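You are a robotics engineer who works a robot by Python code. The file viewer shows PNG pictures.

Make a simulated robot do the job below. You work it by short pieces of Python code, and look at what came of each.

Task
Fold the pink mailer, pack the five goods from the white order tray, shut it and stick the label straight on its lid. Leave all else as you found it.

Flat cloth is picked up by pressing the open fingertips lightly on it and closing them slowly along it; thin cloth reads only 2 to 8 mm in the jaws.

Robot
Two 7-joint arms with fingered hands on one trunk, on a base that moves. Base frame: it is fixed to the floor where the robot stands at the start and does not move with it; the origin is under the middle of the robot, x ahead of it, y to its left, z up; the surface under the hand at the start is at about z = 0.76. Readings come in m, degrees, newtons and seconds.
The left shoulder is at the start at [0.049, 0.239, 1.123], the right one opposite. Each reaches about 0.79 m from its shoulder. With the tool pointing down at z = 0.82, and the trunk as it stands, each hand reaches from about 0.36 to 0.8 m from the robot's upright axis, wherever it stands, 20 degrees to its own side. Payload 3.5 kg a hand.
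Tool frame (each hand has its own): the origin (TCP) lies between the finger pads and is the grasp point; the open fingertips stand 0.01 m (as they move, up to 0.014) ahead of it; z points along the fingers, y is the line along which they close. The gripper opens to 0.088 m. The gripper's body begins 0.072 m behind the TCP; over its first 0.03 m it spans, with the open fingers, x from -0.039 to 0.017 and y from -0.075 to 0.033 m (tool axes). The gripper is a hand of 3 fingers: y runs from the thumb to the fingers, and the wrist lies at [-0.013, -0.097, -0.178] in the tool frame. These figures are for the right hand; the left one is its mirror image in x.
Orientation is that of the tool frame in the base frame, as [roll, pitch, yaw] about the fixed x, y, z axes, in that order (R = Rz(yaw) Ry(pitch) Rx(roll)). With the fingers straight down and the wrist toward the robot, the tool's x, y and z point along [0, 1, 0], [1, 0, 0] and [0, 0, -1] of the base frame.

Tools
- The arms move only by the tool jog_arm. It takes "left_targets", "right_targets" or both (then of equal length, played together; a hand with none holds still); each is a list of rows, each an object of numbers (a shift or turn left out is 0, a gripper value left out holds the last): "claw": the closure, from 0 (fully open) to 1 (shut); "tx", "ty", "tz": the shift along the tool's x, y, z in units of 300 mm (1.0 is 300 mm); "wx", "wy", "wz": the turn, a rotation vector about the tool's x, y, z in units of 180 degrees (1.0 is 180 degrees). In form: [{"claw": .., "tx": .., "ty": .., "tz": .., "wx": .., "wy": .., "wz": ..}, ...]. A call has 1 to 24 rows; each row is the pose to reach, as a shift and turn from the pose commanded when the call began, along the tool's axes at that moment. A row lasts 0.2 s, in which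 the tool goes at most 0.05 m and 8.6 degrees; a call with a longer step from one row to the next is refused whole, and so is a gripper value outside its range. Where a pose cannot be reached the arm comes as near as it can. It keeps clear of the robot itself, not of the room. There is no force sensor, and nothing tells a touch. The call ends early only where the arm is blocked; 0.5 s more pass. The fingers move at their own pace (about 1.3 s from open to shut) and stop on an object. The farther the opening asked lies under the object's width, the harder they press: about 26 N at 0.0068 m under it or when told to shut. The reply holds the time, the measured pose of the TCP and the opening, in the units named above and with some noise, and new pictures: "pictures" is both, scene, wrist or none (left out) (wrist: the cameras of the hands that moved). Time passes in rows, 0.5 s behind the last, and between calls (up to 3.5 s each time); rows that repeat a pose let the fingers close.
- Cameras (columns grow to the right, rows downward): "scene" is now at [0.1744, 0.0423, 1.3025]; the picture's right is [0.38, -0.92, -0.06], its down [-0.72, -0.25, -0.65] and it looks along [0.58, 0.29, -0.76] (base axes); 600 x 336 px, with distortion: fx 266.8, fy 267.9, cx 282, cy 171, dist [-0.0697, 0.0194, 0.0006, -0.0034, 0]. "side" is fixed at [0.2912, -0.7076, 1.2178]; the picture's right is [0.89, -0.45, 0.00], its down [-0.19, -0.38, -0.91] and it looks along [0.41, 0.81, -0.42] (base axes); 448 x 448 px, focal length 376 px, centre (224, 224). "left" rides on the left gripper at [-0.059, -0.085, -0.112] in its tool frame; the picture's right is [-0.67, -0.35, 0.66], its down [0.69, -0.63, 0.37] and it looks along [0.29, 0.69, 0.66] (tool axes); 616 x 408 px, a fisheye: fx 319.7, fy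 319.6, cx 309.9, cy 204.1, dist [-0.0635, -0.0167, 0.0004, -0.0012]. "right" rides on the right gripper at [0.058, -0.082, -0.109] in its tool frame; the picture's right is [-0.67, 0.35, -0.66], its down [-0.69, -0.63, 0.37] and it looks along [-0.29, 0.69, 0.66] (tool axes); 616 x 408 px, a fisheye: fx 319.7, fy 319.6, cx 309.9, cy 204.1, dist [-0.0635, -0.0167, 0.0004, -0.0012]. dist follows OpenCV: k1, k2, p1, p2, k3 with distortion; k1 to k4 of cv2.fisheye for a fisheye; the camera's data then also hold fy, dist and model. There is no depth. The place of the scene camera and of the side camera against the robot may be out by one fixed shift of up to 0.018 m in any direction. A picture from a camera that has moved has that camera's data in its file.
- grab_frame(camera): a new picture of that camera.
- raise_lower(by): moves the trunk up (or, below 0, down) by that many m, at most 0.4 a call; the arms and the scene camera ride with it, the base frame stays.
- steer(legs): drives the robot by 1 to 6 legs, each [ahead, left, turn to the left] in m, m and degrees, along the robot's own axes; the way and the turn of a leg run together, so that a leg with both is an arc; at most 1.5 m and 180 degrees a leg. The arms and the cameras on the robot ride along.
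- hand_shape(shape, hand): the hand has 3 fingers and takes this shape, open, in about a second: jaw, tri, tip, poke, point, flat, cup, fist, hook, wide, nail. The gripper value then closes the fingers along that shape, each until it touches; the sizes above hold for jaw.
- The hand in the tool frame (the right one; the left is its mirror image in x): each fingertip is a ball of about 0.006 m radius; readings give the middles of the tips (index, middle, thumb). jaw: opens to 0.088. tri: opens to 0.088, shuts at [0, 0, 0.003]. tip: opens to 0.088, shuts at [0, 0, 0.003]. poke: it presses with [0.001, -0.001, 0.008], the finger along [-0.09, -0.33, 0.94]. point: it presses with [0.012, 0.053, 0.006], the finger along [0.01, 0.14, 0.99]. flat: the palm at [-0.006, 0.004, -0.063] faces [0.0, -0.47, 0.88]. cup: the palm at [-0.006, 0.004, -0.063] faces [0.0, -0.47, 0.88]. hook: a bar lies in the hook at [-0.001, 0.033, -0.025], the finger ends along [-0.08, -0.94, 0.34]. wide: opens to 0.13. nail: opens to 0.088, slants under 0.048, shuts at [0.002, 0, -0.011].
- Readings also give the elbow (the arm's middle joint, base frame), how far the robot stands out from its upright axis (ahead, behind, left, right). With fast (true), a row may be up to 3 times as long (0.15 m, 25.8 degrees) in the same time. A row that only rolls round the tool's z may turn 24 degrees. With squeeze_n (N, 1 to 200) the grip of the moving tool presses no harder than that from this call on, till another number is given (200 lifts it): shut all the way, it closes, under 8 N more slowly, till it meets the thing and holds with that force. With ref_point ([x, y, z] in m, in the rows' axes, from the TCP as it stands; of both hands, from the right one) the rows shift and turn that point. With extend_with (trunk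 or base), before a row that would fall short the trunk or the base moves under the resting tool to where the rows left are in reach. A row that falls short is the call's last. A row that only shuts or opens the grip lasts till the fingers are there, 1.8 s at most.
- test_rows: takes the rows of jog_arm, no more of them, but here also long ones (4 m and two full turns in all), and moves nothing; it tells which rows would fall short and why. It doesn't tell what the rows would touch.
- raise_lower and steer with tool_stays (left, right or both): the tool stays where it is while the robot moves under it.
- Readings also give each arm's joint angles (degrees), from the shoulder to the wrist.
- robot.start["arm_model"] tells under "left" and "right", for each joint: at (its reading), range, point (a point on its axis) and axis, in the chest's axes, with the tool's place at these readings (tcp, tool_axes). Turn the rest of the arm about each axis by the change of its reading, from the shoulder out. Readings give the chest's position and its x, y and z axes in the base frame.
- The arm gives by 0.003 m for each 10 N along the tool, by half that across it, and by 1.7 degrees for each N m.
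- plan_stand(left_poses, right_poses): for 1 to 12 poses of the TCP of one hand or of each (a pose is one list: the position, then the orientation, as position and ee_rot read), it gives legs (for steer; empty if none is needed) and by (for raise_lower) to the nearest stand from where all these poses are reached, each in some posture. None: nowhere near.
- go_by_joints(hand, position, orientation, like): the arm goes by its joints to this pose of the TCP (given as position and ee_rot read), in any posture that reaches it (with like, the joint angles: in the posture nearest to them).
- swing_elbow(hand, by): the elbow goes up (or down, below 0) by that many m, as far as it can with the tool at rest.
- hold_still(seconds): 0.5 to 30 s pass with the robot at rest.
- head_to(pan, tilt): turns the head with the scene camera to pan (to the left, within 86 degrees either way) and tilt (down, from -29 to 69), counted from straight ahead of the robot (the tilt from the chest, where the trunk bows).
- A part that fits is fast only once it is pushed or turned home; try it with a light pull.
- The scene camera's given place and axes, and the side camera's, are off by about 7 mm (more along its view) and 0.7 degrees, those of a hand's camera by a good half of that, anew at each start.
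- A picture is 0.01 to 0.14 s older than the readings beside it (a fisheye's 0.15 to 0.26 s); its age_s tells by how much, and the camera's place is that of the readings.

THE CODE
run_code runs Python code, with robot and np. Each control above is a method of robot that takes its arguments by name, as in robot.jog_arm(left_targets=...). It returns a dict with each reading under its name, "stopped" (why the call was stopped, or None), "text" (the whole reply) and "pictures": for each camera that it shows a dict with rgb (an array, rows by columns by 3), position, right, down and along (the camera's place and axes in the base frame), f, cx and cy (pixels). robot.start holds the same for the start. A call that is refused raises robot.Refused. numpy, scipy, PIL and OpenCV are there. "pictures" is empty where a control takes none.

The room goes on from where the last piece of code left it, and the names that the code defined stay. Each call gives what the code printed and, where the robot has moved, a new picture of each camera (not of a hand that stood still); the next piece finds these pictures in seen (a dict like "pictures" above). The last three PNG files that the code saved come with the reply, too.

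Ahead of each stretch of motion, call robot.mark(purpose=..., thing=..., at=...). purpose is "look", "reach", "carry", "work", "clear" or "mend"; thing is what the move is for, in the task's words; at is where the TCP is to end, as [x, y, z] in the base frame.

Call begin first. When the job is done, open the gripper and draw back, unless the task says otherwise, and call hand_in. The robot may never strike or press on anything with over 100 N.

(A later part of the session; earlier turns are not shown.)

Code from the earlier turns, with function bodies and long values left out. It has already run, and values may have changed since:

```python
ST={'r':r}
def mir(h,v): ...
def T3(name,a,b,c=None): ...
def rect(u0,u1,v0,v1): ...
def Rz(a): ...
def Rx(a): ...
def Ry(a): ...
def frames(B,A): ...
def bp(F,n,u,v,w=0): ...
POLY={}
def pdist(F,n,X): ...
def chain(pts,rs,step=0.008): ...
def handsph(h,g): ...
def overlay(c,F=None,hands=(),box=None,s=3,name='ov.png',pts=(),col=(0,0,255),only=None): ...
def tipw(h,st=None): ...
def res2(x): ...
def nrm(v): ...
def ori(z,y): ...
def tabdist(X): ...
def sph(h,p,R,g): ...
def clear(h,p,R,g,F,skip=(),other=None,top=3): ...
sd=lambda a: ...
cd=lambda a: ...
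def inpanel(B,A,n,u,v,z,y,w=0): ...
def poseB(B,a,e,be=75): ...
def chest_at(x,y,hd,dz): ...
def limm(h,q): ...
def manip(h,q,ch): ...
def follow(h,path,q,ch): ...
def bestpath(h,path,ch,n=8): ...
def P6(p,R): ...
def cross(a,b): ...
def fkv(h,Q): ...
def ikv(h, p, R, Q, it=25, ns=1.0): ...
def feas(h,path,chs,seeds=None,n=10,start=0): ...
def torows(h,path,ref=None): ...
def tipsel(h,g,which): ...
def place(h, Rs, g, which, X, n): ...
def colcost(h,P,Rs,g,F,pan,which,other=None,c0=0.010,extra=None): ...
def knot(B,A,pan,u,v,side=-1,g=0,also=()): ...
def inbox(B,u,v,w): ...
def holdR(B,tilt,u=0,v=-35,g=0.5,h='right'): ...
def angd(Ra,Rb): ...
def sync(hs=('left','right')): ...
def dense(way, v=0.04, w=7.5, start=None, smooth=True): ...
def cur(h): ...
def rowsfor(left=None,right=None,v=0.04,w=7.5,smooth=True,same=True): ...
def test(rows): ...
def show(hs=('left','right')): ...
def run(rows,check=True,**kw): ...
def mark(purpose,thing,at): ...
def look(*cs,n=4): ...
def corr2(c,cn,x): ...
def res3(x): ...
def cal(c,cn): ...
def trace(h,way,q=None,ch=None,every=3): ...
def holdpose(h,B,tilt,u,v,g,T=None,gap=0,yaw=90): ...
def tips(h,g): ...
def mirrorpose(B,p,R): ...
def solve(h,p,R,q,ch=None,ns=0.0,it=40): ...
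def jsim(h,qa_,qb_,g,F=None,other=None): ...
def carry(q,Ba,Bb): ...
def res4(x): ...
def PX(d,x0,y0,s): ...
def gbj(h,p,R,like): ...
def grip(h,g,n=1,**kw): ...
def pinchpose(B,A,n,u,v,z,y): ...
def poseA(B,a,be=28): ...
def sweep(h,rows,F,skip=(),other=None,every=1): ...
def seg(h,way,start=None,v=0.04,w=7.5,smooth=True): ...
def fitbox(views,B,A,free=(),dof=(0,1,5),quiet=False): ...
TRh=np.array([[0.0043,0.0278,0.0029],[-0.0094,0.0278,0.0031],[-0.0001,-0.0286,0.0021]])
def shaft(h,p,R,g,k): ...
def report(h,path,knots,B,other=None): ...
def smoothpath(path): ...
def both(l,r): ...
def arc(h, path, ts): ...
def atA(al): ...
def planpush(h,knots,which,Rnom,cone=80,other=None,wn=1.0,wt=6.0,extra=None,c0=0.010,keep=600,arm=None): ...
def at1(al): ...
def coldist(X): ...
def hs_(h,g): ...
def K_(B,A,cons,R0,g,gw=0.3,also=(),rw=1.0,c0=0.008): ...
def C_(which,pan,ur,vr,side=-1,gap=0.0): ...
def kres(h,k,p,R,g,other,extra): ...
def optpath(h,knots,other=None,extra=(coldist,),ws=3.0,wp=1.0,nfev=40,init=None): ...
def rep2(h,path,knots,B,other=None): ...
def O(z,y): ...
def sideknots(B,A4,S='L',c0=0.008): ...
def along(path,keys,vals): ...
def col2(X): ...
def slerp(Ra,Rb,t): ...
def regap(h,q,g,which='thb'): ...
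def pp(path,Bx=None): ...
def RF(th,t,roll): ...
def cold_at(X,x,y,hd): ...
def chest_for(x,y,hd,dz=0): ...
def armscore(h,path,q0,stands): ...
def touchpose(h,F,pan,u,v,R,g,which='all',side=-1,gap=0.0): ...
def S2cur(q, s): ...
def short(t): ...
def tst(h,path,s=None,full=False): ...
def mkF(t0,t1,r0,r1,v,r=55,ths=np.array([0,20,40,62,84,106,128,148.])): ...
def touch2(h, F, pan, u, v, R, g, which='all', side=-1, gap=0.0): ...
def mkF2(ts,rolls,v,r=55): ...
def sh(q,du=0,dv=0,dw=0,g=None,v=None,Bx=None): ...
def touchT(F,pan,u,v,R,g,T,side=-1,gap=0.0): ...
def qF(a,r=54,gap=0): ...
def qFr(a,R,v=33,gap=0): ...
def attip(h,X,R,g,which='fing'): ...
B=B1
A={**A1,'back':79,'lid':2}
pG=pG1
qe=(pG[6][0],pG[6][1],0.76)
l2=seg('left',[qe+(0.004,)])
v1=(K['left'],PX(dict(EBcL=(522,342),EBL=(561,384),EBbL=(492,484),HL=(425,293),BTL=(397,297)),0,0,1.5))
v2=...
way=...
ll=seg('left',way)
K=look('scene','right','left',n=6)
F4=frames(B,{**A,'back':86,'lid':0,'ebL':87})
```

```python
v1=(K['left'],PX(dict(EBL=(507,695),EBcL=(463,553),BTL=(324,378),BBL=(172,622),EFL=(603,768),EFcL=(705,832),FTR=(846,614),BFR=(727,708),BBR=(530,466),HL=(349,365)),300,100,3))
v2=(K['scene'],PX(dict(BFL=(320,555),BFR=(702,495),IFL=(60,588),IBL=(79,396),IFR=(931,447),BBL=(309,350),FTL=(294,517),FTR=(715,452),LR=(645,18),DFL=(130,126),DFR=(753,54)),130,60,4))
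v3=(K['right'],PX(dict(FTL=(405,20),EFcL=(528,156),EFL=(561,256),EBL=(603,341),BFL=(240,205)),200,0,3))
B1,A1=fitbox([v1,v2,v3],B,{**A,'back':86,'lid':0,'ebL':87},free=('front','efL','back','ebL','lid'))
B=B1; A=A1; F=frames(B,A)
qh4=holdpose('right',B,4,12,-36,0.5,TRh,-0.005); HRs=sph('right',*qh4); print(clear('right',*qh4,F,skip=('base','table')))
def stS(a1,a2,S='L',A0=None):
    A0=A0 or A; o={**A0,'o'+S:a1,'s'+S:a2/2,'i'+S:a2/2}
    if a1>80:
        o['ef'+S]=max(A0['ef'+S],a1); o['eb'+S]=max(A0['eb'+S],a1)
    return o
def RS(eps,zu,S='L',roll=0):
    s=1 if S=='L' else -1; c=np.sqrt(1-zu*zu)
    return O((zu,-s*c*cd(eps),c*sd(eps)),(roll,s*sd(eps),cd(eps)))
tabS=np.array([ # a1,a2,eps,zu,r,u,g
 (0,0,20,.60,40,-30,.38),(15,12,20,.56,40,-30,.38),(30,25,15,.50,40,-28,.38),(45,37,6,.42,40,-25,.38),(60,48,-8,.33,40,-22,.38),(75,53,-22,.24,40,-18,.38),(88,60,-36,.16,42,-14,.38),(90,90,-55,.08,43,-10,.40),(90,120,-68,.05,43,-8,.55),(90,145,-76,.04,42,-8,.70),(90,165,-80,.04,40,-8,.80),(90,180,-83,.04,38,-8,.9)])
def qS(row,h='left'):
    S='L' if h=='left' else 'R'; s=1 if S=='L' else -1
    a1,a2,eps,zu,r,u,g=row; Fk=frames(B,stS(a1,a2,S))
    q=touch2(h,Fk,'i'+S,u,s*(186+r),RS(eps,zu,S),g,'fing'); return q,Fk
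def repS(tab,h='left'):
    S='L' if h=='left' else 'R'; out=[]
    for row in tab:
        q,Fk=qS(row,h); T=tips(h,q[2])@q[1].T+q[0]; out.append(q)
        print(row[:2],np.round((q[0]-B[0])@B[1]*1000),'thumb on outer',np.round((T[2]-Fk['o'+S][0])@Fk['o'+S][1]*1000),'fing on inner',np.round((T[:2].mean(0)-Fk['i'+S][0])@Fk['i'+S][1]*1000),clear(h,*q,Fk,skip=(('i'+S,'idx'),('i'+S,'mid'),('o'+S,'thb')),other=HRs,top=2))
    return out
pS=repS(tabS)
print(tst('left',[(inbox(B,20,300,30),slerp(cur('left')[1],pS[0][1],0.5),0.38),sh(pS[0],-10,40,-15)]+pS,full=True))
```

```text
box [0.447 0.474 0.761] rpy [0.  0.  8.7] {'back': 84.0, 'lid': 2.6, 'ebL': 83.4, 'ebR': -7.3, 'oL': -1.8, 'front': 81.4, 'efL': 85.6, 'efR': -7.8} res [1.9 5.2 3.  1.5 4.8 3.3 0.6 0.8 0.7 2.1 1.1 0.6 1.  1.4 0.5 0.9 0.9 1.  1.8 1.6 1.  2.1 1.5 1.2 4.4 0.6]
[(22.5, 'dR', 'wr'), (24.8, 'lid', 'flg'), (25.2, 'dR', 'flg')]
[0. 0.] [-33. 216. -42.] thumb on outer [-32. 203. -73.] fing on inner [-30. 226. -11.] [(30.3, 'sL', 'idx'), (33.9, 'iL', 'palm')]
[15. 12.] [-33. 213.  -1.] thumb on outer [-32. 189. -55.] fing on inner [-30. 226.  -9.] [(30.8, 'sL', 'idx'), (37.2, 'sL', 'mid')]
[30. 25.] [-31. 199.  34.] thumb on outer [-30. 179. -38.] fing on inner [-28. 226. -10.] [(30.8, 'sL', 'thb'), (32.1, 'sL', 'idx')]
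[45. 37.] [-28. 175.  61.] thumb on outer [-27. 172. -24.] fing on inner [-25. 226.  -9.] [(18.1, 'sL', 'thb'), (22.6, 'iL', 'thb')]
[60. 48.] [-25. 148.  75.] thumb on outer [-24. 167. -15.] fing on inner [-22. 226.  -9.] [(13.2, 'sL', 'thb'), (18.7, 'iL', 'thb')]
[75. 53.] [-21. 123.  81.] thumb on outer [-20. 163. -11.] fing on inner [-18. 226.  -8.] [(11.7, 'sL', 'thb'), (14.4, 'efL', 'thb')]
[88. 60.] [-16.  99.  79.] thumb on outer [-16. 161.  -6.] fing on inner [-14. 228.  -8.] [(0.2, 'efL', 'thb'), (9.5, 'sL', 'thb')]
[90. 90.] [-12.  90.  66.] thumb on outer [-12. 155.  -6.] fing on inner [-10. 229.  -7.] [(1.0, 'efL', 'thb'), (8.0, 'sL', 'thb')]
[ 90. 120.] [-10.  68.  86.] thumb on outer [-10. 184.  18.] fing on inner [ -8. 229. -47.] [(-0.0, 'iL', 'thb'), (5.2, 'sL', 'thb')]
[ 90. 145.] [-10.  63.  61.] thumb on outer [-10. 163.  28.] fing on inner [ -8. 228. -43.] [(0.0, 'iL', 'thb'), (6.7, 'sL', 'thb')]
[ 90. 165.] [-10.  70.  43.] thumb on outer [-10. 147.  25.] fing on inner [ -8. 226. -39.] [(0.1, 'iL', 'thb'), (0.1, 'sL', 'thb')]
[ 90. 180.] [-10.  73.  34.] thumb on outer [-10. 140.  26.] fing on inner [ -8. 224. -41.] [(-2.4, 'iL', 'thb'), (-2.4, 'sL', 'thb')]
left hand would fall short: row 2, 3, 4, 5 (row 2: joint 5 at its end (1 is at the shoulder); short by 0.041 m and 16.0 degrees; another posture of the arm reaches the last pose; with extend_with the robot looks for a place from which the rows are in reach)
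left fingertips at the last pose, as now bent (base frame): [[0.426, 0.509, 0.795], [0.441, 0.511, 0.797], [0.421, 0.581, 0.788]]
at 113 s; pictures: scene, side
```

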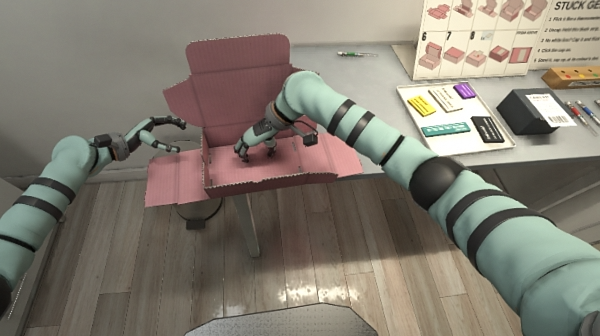

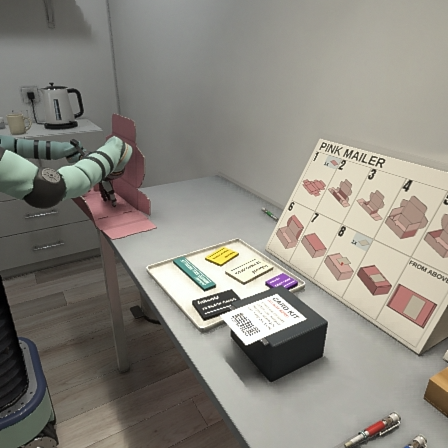

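```python
def touch2(h,F,pan,u,v,R,g,which='all',side=-1,gap=0.0):
    p,R,g=touchpose(h,F,pan,u,v,R,g,which,side,gap)
    X,rr,lab=sph(h,p,R,g); t,Q=F[pan]; L=(X-t)@Q; a=POLY[pan]
    labs={'all':['idx','mid','thb'],'fing':['idx','mid'],'thb':['thb'],'idx':['idx'],'mid':['mid']}[which]
    sel=np.isin(lab,labs)&(L[:,0]>a[:,0].min()-0.002)&(L[:,0]<a[:,0].max()+0.002)&(L[:,1]>a[:,1].min()-0.002)&(L[:,1]<a[:,1].max()+0.002)
    d=(L[sel,2]*side-rr[sel]-0.0008-gap).min()
    return (p-Q[:,2]*side*min(d,0),R,g)
def RS(eps,zu,S='L',rho=0):
    s=1 if S=='L' else -1; c=np.sqrt(1-zu*zu)
    return O((zu,-s*c*cd(eps),c*sd(eps)),(sd(rho),s*sd(eps)*cd(rho),cd(eps)*cd(rho)))
def qS(row,h='left'):
    S='L' if h=='left' else 'R'; s=1 if S=='L' else -1
    a1,a2,eps,zu,r,u,g,rho=row; Fk=frames(B,stS(a1,a2,S))
    q=touch2(h,Fk,'i'+S,u,s*(186+r),RS(eps,zu,S,rho),g,'fing'); return q,Fk
for zu0,rho0 in((0.3,60),(0.4,50),(0.2,70),(0.5,45),(0.3,45)):
    tabS=np.array([
 (0,0,15,zu0,42,-5,.38,rho0),(15,12,15,zu0,42,-5,.38,rho0*.9),(30,25,11,zu0*.95,41,-5,.38,rho0*.75),(45,37,3,zu0*.85,40,-5,.38,rho0*.55),(60,48,-9,zu0*.7,40,-5,.38,rho0*.35),(75,53,-22,zu0*.55,40,-5,.38,rho0*.2),(88,60,-36,.14,42,-5,.38,rho0*.08),(90,90,-55,.08,43,-5,.40,0),(90,120,-68,.05,43,-5,.55,0),(90,145,-76,.04,42,-5,.70,0),(90,165,-80,.04,40,-5,.80,0),(90,180,-83,.04,38,-5,.9,0)])
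    pS=[qS(r)[0] for r in tabS]
    print(zu0,rho0,tst('left',[(inbox(B,20,300,30),slerp(cur('left')[1],pS[0][1],0.5),0.38),sh(pS[0],0,50,-15)]+pS))
```

```text
0.3 60 OK
0.4 50 OK
0.2 70 OK
0.5 45 OK
0.3 45 left hand would fall short: row 2, 3 (row 2: joint 5 at its end (1 is at the shoulder); short by 0.024 m and 8.0 degrees; another posture of the arm reaches the last pose; with extend_with the robot looks for a place from which th
at 113 s; pictures: scene, side
```

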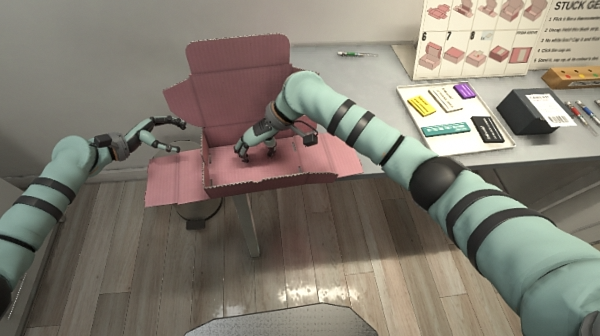

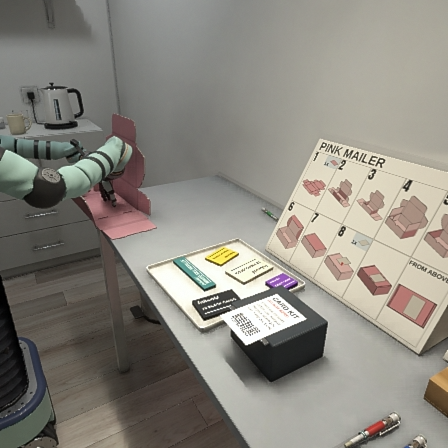

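```python
zu0,rho0=0.35,58
tabS=np.array([
 (0,0,15,zu0,42,-5,.38,rho0),(15,12,15,zu0,42,-5,.38,rho0*.9),(30,25,11,zu0*.95,41,-5,.38,rho0*.75),(45,37,3,zu0*.85,40,-5,.38,rho0*.55),(60,48,-9,zu0*.7,40,-5,.38,rho0*.35),(75,53,-22,zu0*.55,40,-5,.38,rho0*.2),(88,60,-36,.14,42,-5,.38,rho0*.08),(90,90,-55,.08,43,-5,.40,0),(90,120,-68,.05,43,-5,.55,0),(90,145,-76,.04,42,-5,.70,0),(90,165,-80,.04,40,-5,.80,0),(90,180,-83,.04,38,-5,.9,0)])
pS=repS(tabS)
Lc=cur('left'); pp([Lc])
way=[(inbox(B,40,262,38),slerp(Lc[1],pS[0][1],0.45),0.38),(inbox(B,-15,292,-8),slerp(Lc[1],pS[0][1],0.85),0.38),sh(pS[0],0,48,-18),sh(pS[0],0,0,-10,v=0.025)]
ll=seg('left',way); print(len(ll),sweep('left',{'left':ll},F))
Rc=cur('right')
rr_=seg('right',[sh(Rc,0,0,13,v=0.012),sh(qh4,0,0,13,v=0.02),sh(qh4,0,0,7,v=0.01),sh(qh4,v=0.005)]); print(len(rr_))
rows=both(ll,rr_); print(test(rows))
```

```text
[0. 0.] [-33. 216. -27.] thumb on outer [-58. 201. -42.] fing on inner [ -5. 228. -13.] [(31.9, 'iL', 'palm'), (34.4, 'iL', 'thb')]
[15. 12.] [-31. 214.  12.] thumb on outer [-55. 194. -29.] fing on inner [ -5. 228. -12.] [(23.5, 'iL', 'thb'), (23.5, 'sL', 'thb')]
[30. 25.] [-28. 197.  45.] thumb on outer [-49. 185. -17.] fing on inner [ -5. 227. -10.] [(11.3, 'sL', 'thb'), (12.1, 'iL', 'thb')]
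[45. 37.] [-24. 172.  67.] thumb on outer [-39. 175. -11.] fing on inner [ -5. 226.  -9.] [(5.7, 'sL', 'thb'), (10.8, 'iL', 'thb')]
[60. 48.] [-18. 145.  77.] thumb on outer [-29. 167.  -8.] fing on inner [ -5. 226.  -8.] [(7.4, 'sL', 'thb'), (12.9, 'iL', 'thb')]
[75. 53.] [-14. 121.  81.] thumb on outer [-20. 162.  -7.] fing on inner [ -5. 226.  -7.] [(9.4, 'sL', 'thb'), (10.9, 'efL', 'thb')]
[88. 60.] [-10.  98.  79.] thumb on outer [-12. 160.  -5.] fing on inner [ -5. 228.  -7.] [(-0.7, 'efL', 'thb'), (8.9, 'sL', 'thb')]
[90. 90.] [-7. 90. 66.] thumb on outer [ -7. 155.  -6.] fing on inner [ -5. 229.  -7.] [(3.0, 'efL', 'thb'), (8.0, 'sL', 'thb')]
[ 90. 120.] [-7. 88. 51.] thumb on outer [ -7. 149.  -2.] fing on inner [ -5. 229.  -7.] [(-0.6, 'efL', 'thb'), (2.4, 'sL', 'thb')]
[ 90. 145.] [-7. 93. 40.] thumb on outer [ -7. 143.  -2.] fing on inner [ -5. 228.  -7.] [(-1.4, 'efL', 'thb'), (2.0, 'sL', 'thb')]
[ 90. 165.] [ -7. 101.  35.] thumb on outer [ -7. 139.  -6.] fing on inner [ -5. 226.  -7.] [(1.9, 'efL', 'thb'), (6.3, 'sL', 'thb')]
[ 90. 180.] [ -7. 107.  34.] thumb on outer [ -7. 140.  -8.] fing on inner [ -5. 224.  -7.] [(3.5, 'efL', 'thb'), (5.1, 'efL', 'idx')]
[ 83. 162.  42.] z [-0.17 -0.92 -0.36] y [ 0.98 -0.18 -0.02] g 0.30
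10 [((6.3, 'iL', 'idx'), 9), ((12.5, 'iL', 'idx'), 8), ((18.1, 'iL', 'thb'), 4)]
5
every row is in reach
at 113 s; pictures: scene, side
```

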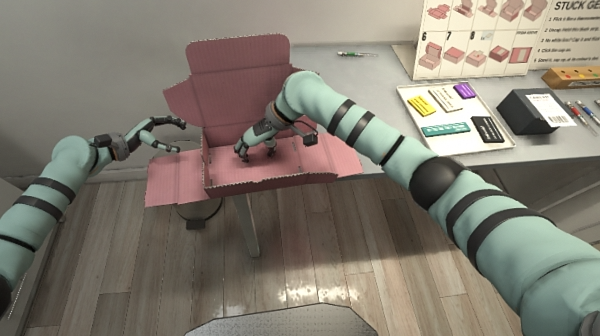

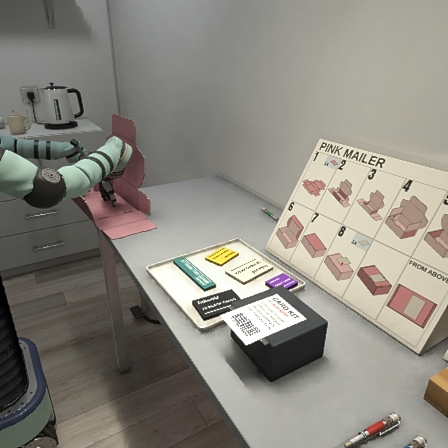

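```python
mark('reach','pink mailer: left side wall',ll[-1][0]); ok=run(rows)
if ok:
    l2=seg('left',[q+(0.018,) for q in pS[:7]]); print(len(l2))
    mark('work','pink mailer: raise left side wall',l2[-1][0]); ok=run({'left':l2}); show(('right',))
    print(ST['r']['left_fingertips'])
K=look('scene','right','left')
F4=frames(B,stS(88,60))
overlay(K['scene'],F4,box=(130,60,390,220),s=4,name='a.png');overlay(K['left'],F4,s=1.5,name='c.png');overlay(K['right'],F4,s=1.5,name='b.png');
```

```text
left p [0.385 0.684 0.724] dp mm [ 2.5  1.2 -0.3] dR 0.3 w 0.0538 q [22.2, -1.6, 41.5, 43.5, 153.5, -102.2, -32.1]
right p [0.464 0.44  0.773] dp mm [-0.9 -0.3  7.4] dR 0.6 w 0.0443 q [55.1, 25.5, -39.7, 75.5, 98.3, -82.4, -31.5]
t 114.9 chest [-0.0448, 0.4182, 1.123] None
15
left p [0.424 0.571 0.841] dp mm [1.2 1.1 0.4] dR 0.2 w 0.0541 q [26.5, 13.5, 5.8, 83.2, 128.5, -92.3, -53.4]
t 118.4 chest [-0.0455, 0.4187, 1.1225] None
right p [0.464 0.44  0.773] dp mm [-0.4 -0.2  7.5] dR 0.6 w 0.0448 q [55.0, 25.6, -39.7, 75.8, 98.2, -82.3, -31.2]
t 118.4 chest [-0.0455, 0.4187, 1.1225] None
[[-0.0051, 0.0328, 0.004], [0.009, 0.0326, 0.003], [0.0, -0.0335, 0.0013]]
at 118 s; pictures: scene, right, left, side, a.png, c.png, b.png
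```

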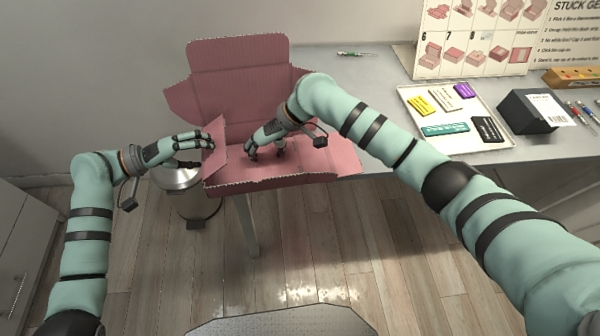

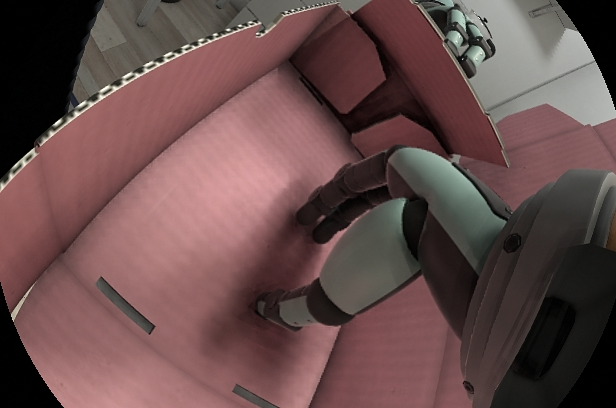

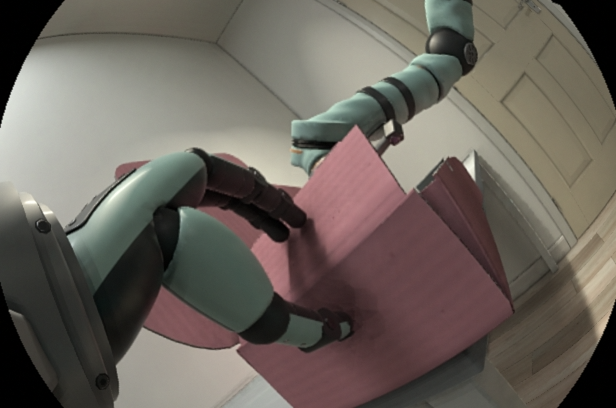

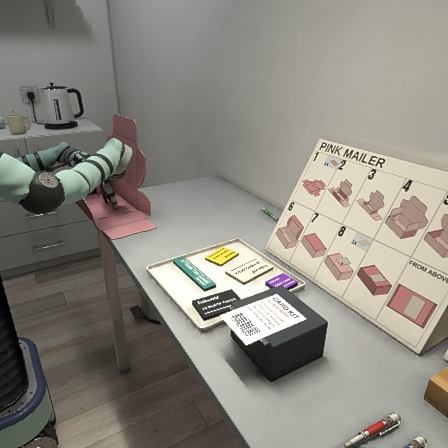

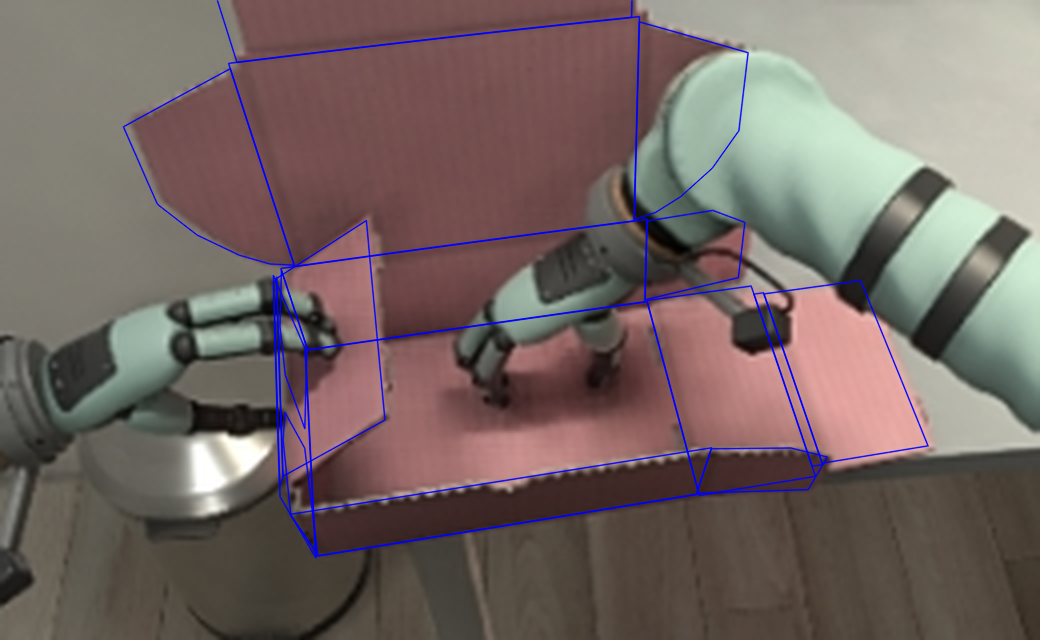

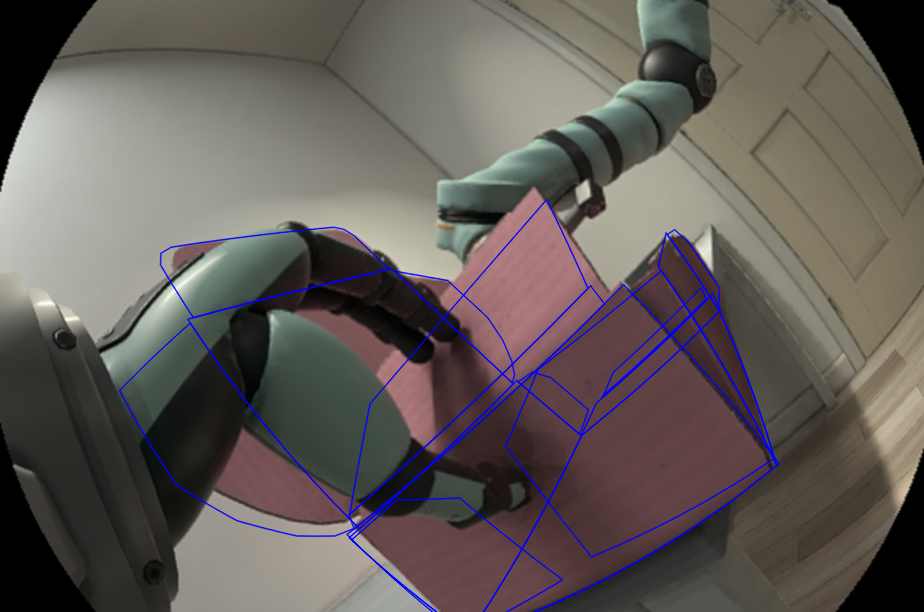

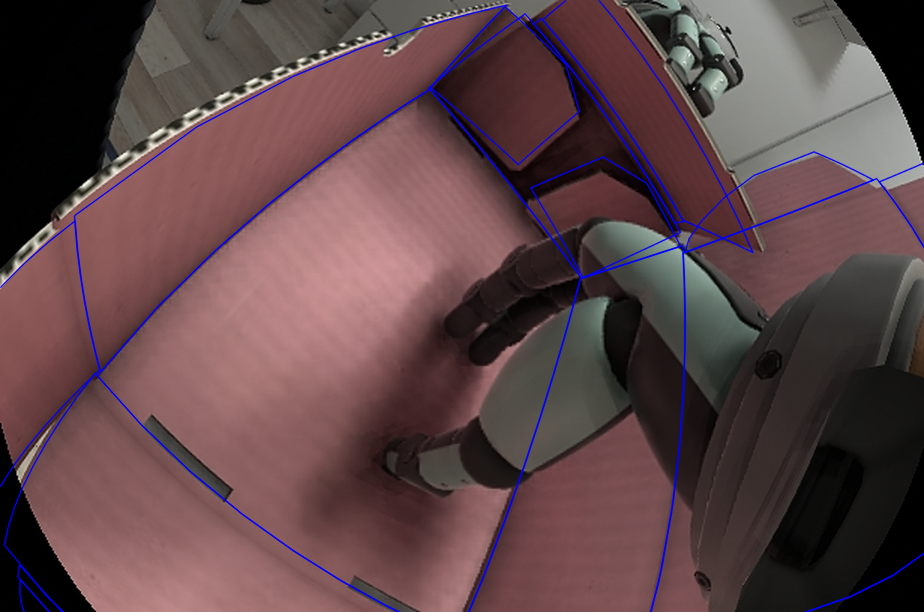

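```python
B=(inbox(B,0,-2,0),B[1]); pS=[qS(r)[0] for r in tabS]
l2=seg('left',[pS[7]+(0.01,),pS[8]+(0.008,)]); print(len(l2))
mark('work','pink mailer: roll left inner wall over',l2[-1][0]); ok=run({'left':l2}); show(('right',))
print(ST['r']['left_fingertips'])
K=look('scene','right','left')
F4=frames(B,stS(90,120))
overlay(K['scene'],F4,box=(130,60,390,220),s=4,name='a.png');overlay(K['left'],F4,s=1.5,name='c.png');overlay(K['right'],F4,box=(200,0,520,260),s=3,name='b.png');
```

```text
10
left p [0.426 0.56  0.814] dp mm [-1.1  2.4  1.4] dR 0.1 w 0.0454 q [35.7, 22.8, -9.9, 88.3, 108.1, -94.8, -35.2]
t 120.9 chest [-0.0456, 0.4191, 1.1225] None
right p [0.464 0.44  0.774] dp mm [-0.1 -0.4  8.3] dR 0.8 w 0.0443 q [55.1, 25.6, -39.7, 75.8, 98.0, -82.3, -31.1]
t 120.9 chest [-0.0456, 0.4191, 1.1225] None
[[-0.0054, 0.0282, 0.0031], [0.0089, 0.0298, 0.0028], [-0.0002, -0.0281, 0.0018]]
at 121 s; pictures: scene, left, side, a.png, c.png, b.png
```

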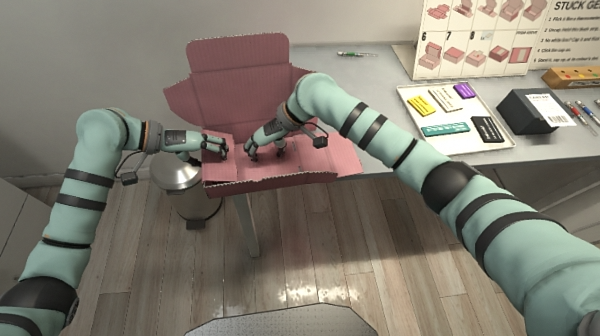

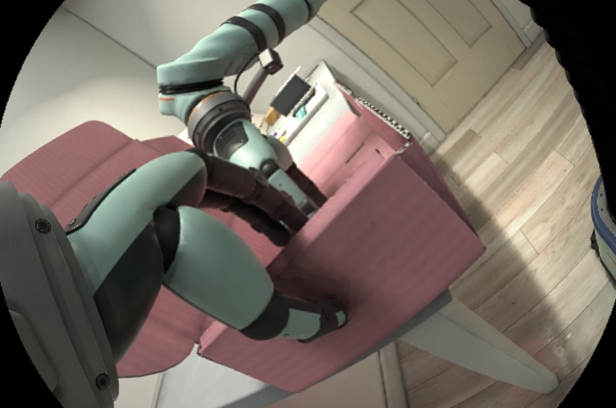

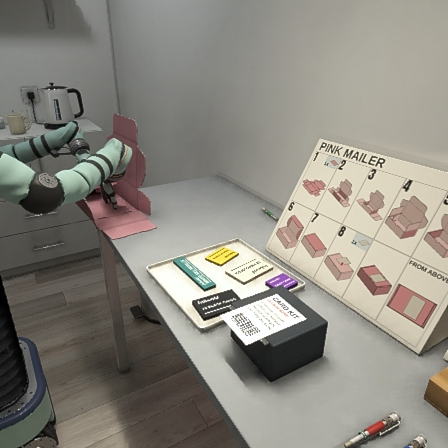

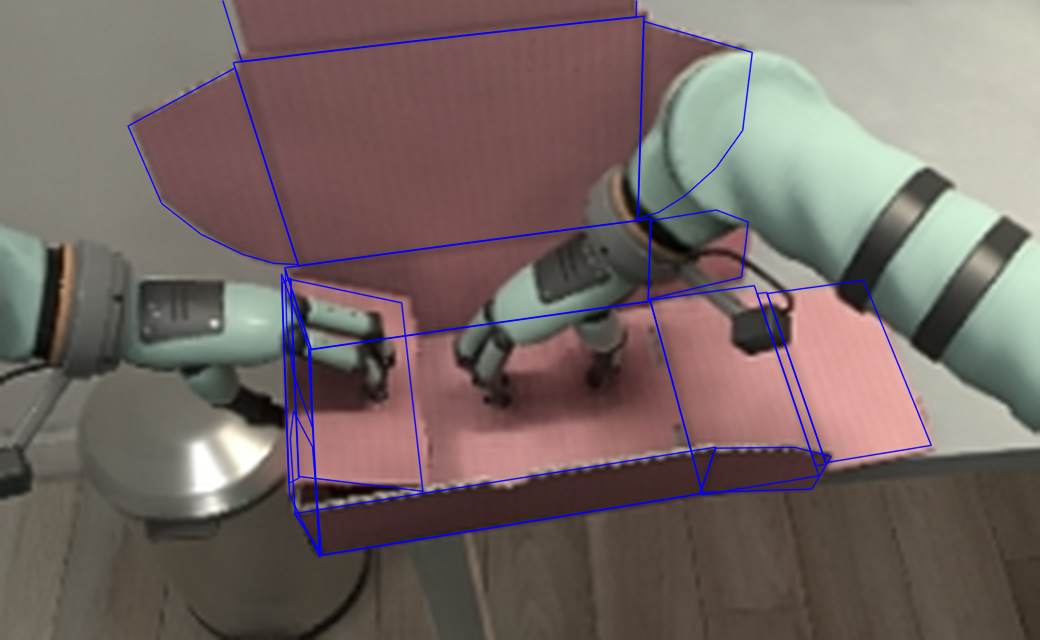

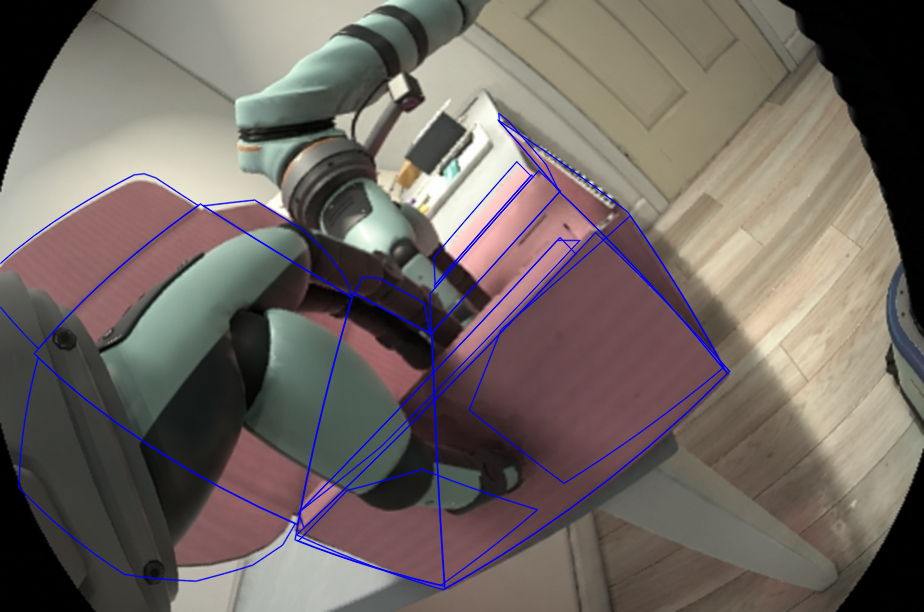

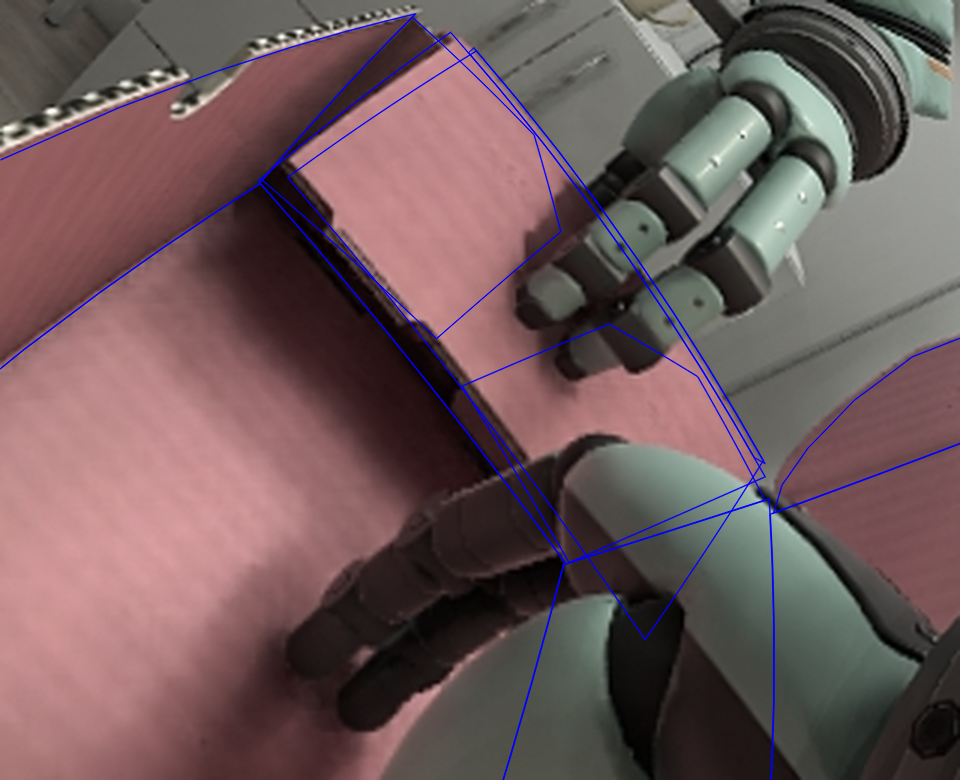

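```python
l2=seg('left',[pS[9]+(0.006,),pS[10]+(0.005,)]); print(len(l2))
mark('work','pink mailer: roll left inner wall down',l2[-1][0]); ok=run({'left':l2}); show(('right',))
print(ST['r']['left_fingertips'])
K=look('scene','right','left')
F4=frames(B,stS(90,165))
overlay(K['scene'],F4,box=(130,60,390,220),s=4,name='a.png');overlay(K['right'],None,box=(250,0,480,200),s=4.5,name='b.png');
```

```text
5
left p [0.426 0.569 0.798] dp mm [ 0.7 -1.5  2. ] dR 0.3 w 0.0298 q [38.5, 25.8, -15.7, 89.4, 102.0, -97.6, -28.2]
t 122.4 chest [-0.0442, 0.4184, 1.1216] None
right p [0.463 0.438 0.773] dp mm [-1.5 -1.9  7. ] dR 0.3 w 0.043 q [55.0, 25.6, -39.7, 75.8, 98.2, -82.4, -31.3]
t 122.4 chest [-0.0442, 0.4184, 1.1216] None
[[-0.0053, 0.0202, 0.0025], [0.0085, 0.0219, 0.0027], [0.0004, -0.0175, 0.0018]]
at 123 s; pictures: scene, left, side, a.png, b.png
```

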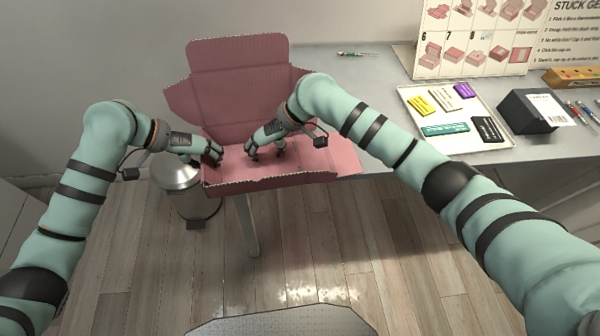

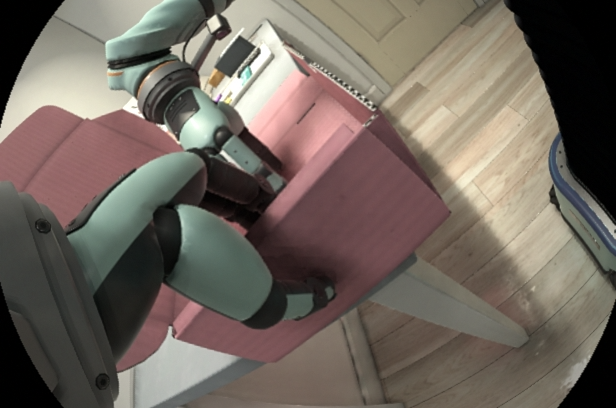

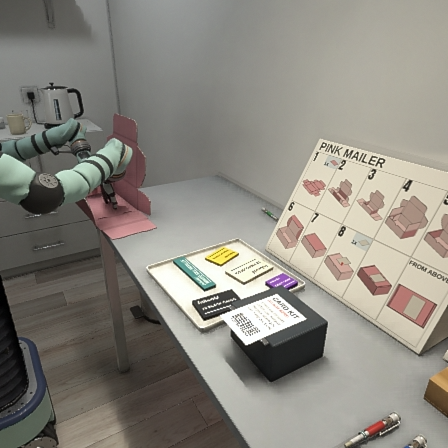

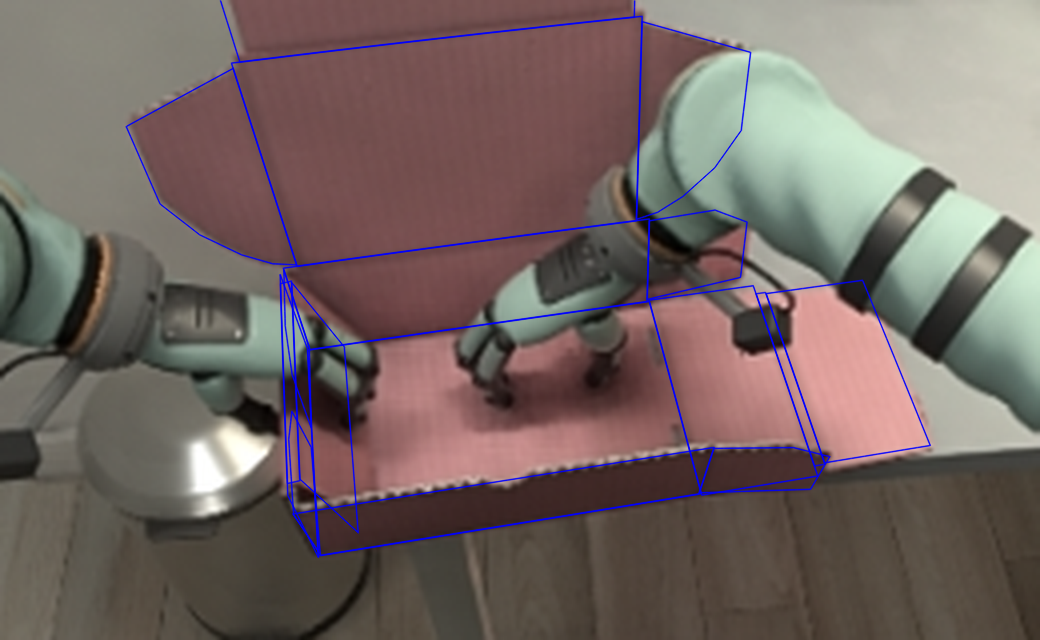

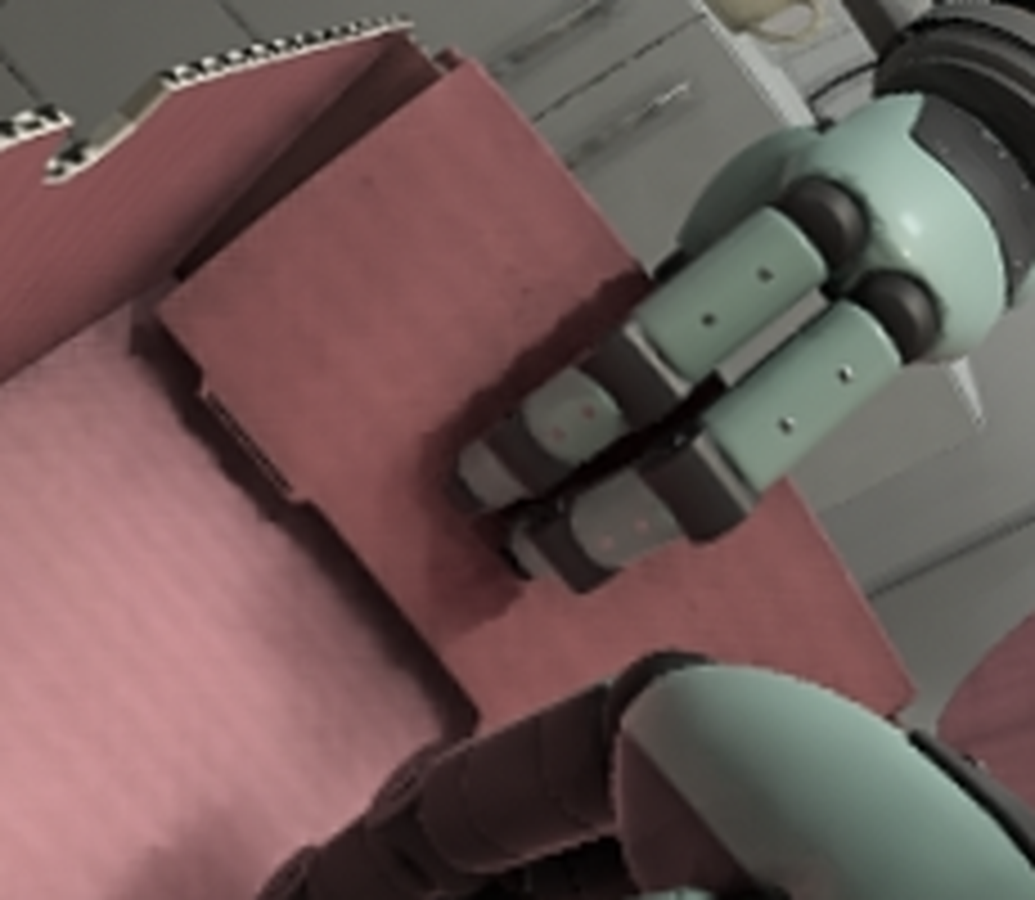

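```python
qe=(pS[11][0],pS[11][1],1.0)
l2=seg('left',[qe+(0.003,)]); print(len(l2))
mark('work','pink mailer: press left tabs into slots',l2[-1][0]); ok=run({'left':l2+[l2[-1]]*2}); show(('right',))
print(ST['r']['left_fingertips'])
K=look('scene','right','left')
F4=frames(B,stS(90,180))
overlay(K['scene'],F4,box=(130,60,390,220),s=4,name='a.png');overlay(K['right'],None,box=(250,0,480,200),s=4.5,name='b.png');overlay(K['left'],F4,s=1.5,name='c.png');
```

```text
2
left p [0.424 0.574 0.796] dp mm [-0.4 -2.4  1. ] dR 0.3 w 0.0196 q [39.3, 26.8, -17.0, 89.7, 101.3, -98.8, -26.2]
t 124.7 chest [-0.0441, 0.4182, 1.1216] None
right p [0.463 0.439 0.773] dp mm [-1.2 -1.7  7.1] dR 0.4 w 0.0439 q [55.1, 25.6, -39.8, 75.8, 98.1, -82.4, -31.2]
t 124.7 chest [-0.0441, 0.4182, 1.1216] None
[[-0.0015, 0.0167, 0.0029], [0.0105, 0.0174, 0.003], [0.0008, -0.0091, 0.0011]]
at 125 s; pictures: scene, left, side, a.png, b.png, c.png
```

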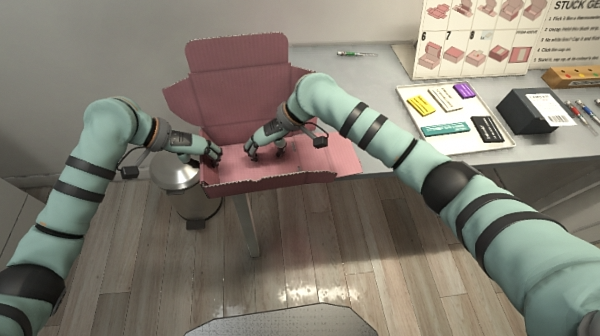

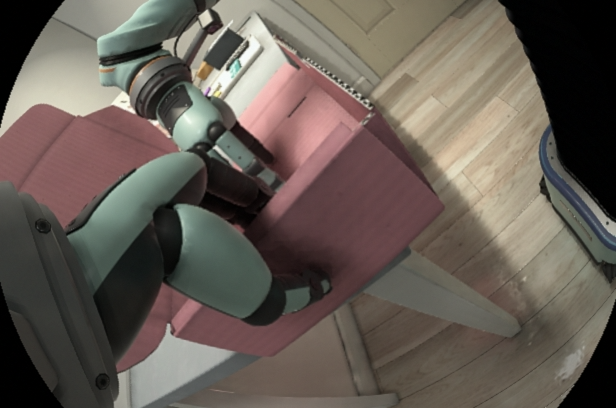

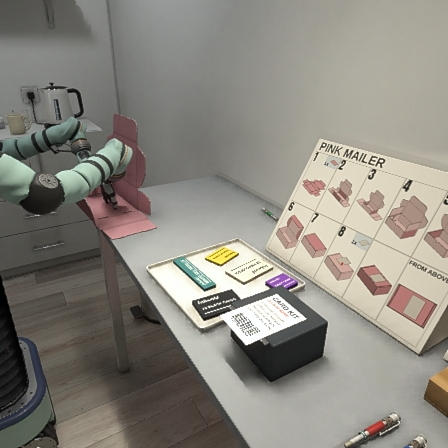

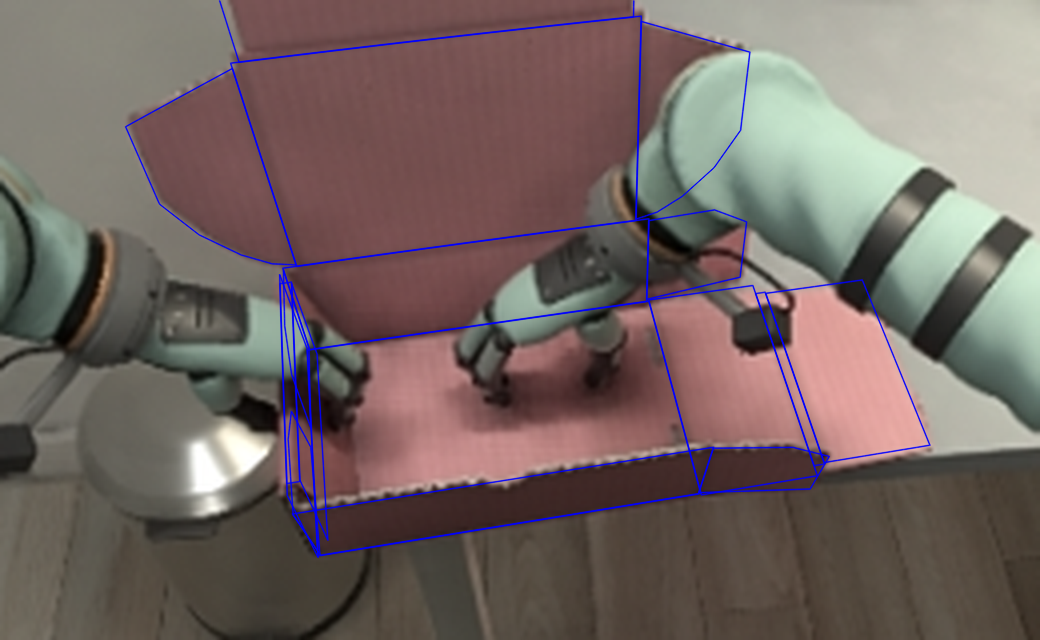

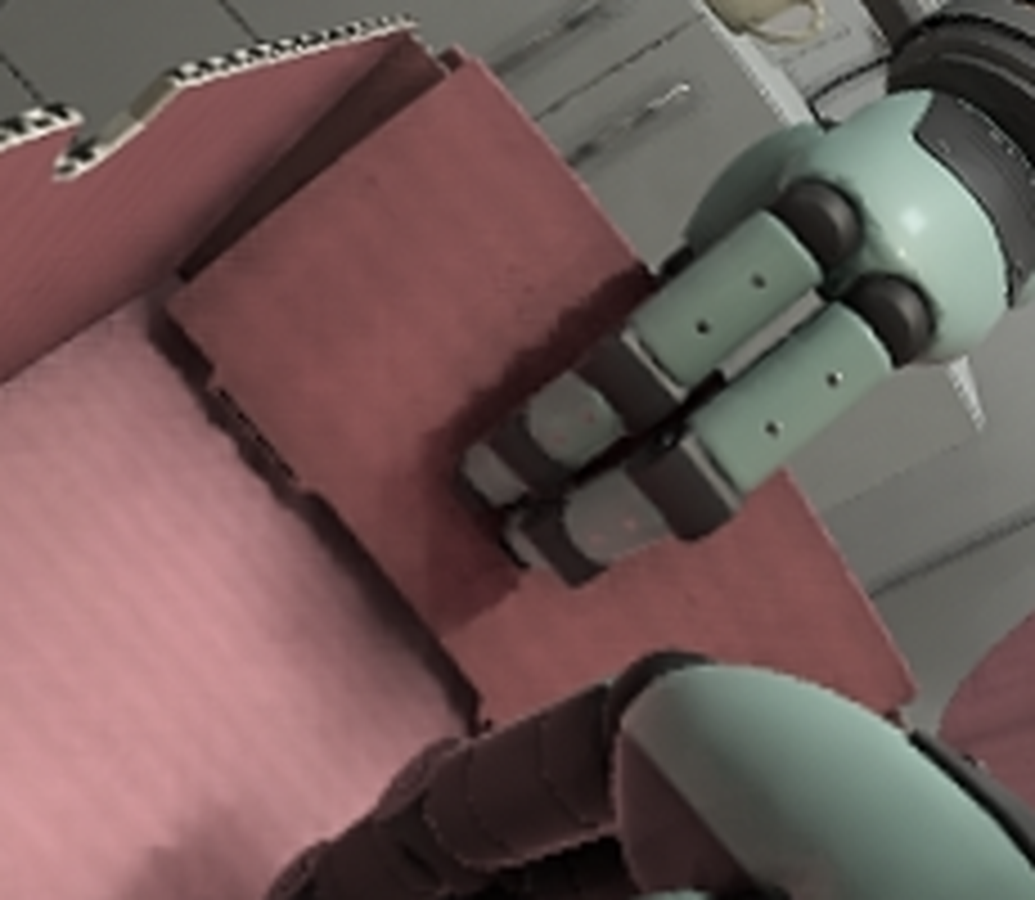

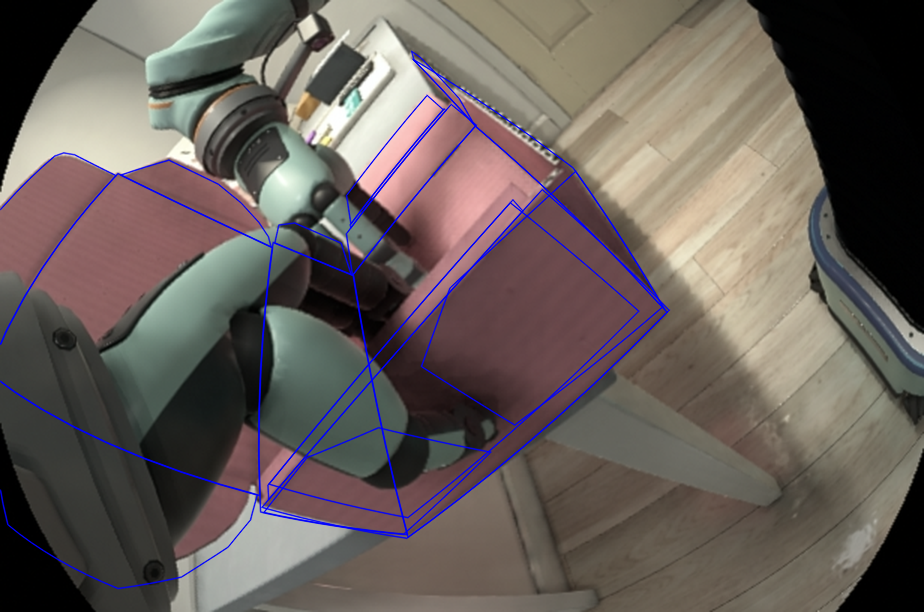

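```python
r=robot.hold_still(seconds=0.5); ST['r']=r; print(r['left_fingertips'],r['left_gripper_width']); show()
K=look('scene','right','left',n=8)
overlay(K['right'],None,box=(270,0,380,125),s=8,name='a.png');overlay(K['left'],None,box=(300,60,460,230),s=6,name='b.png');overlay(K['scene'],None,box=(185,115,255,205),s=10,name='c.png');
```

```text
[[-0.0015, 0.0167, 0.0029], [0.0105, 0.0174, 0.003], [0.0016, -0.0098, 0.0011]] 0.0196
left p [0.424 0.574 0.796] dp mm [-0.5 -2.4  0.9] dR 0.4 w 0.0196 q [39.4, 26.7, -17.1, 89.6, 101.4, -98.9, -26.3]
right p [0.465 0.439 0.772] dp mm [ 0.6 -1.3  6.6] dR 0.8 w 0.0442 q [55.2, 25.6, -39.9, 75.8, 98.0, -82.5, -31.0]
t 125.2 chest [-0.0442, 0.4184, 1.1216] None
at 125 s; pictures: scene, side, a.png, b.png, c.png
```

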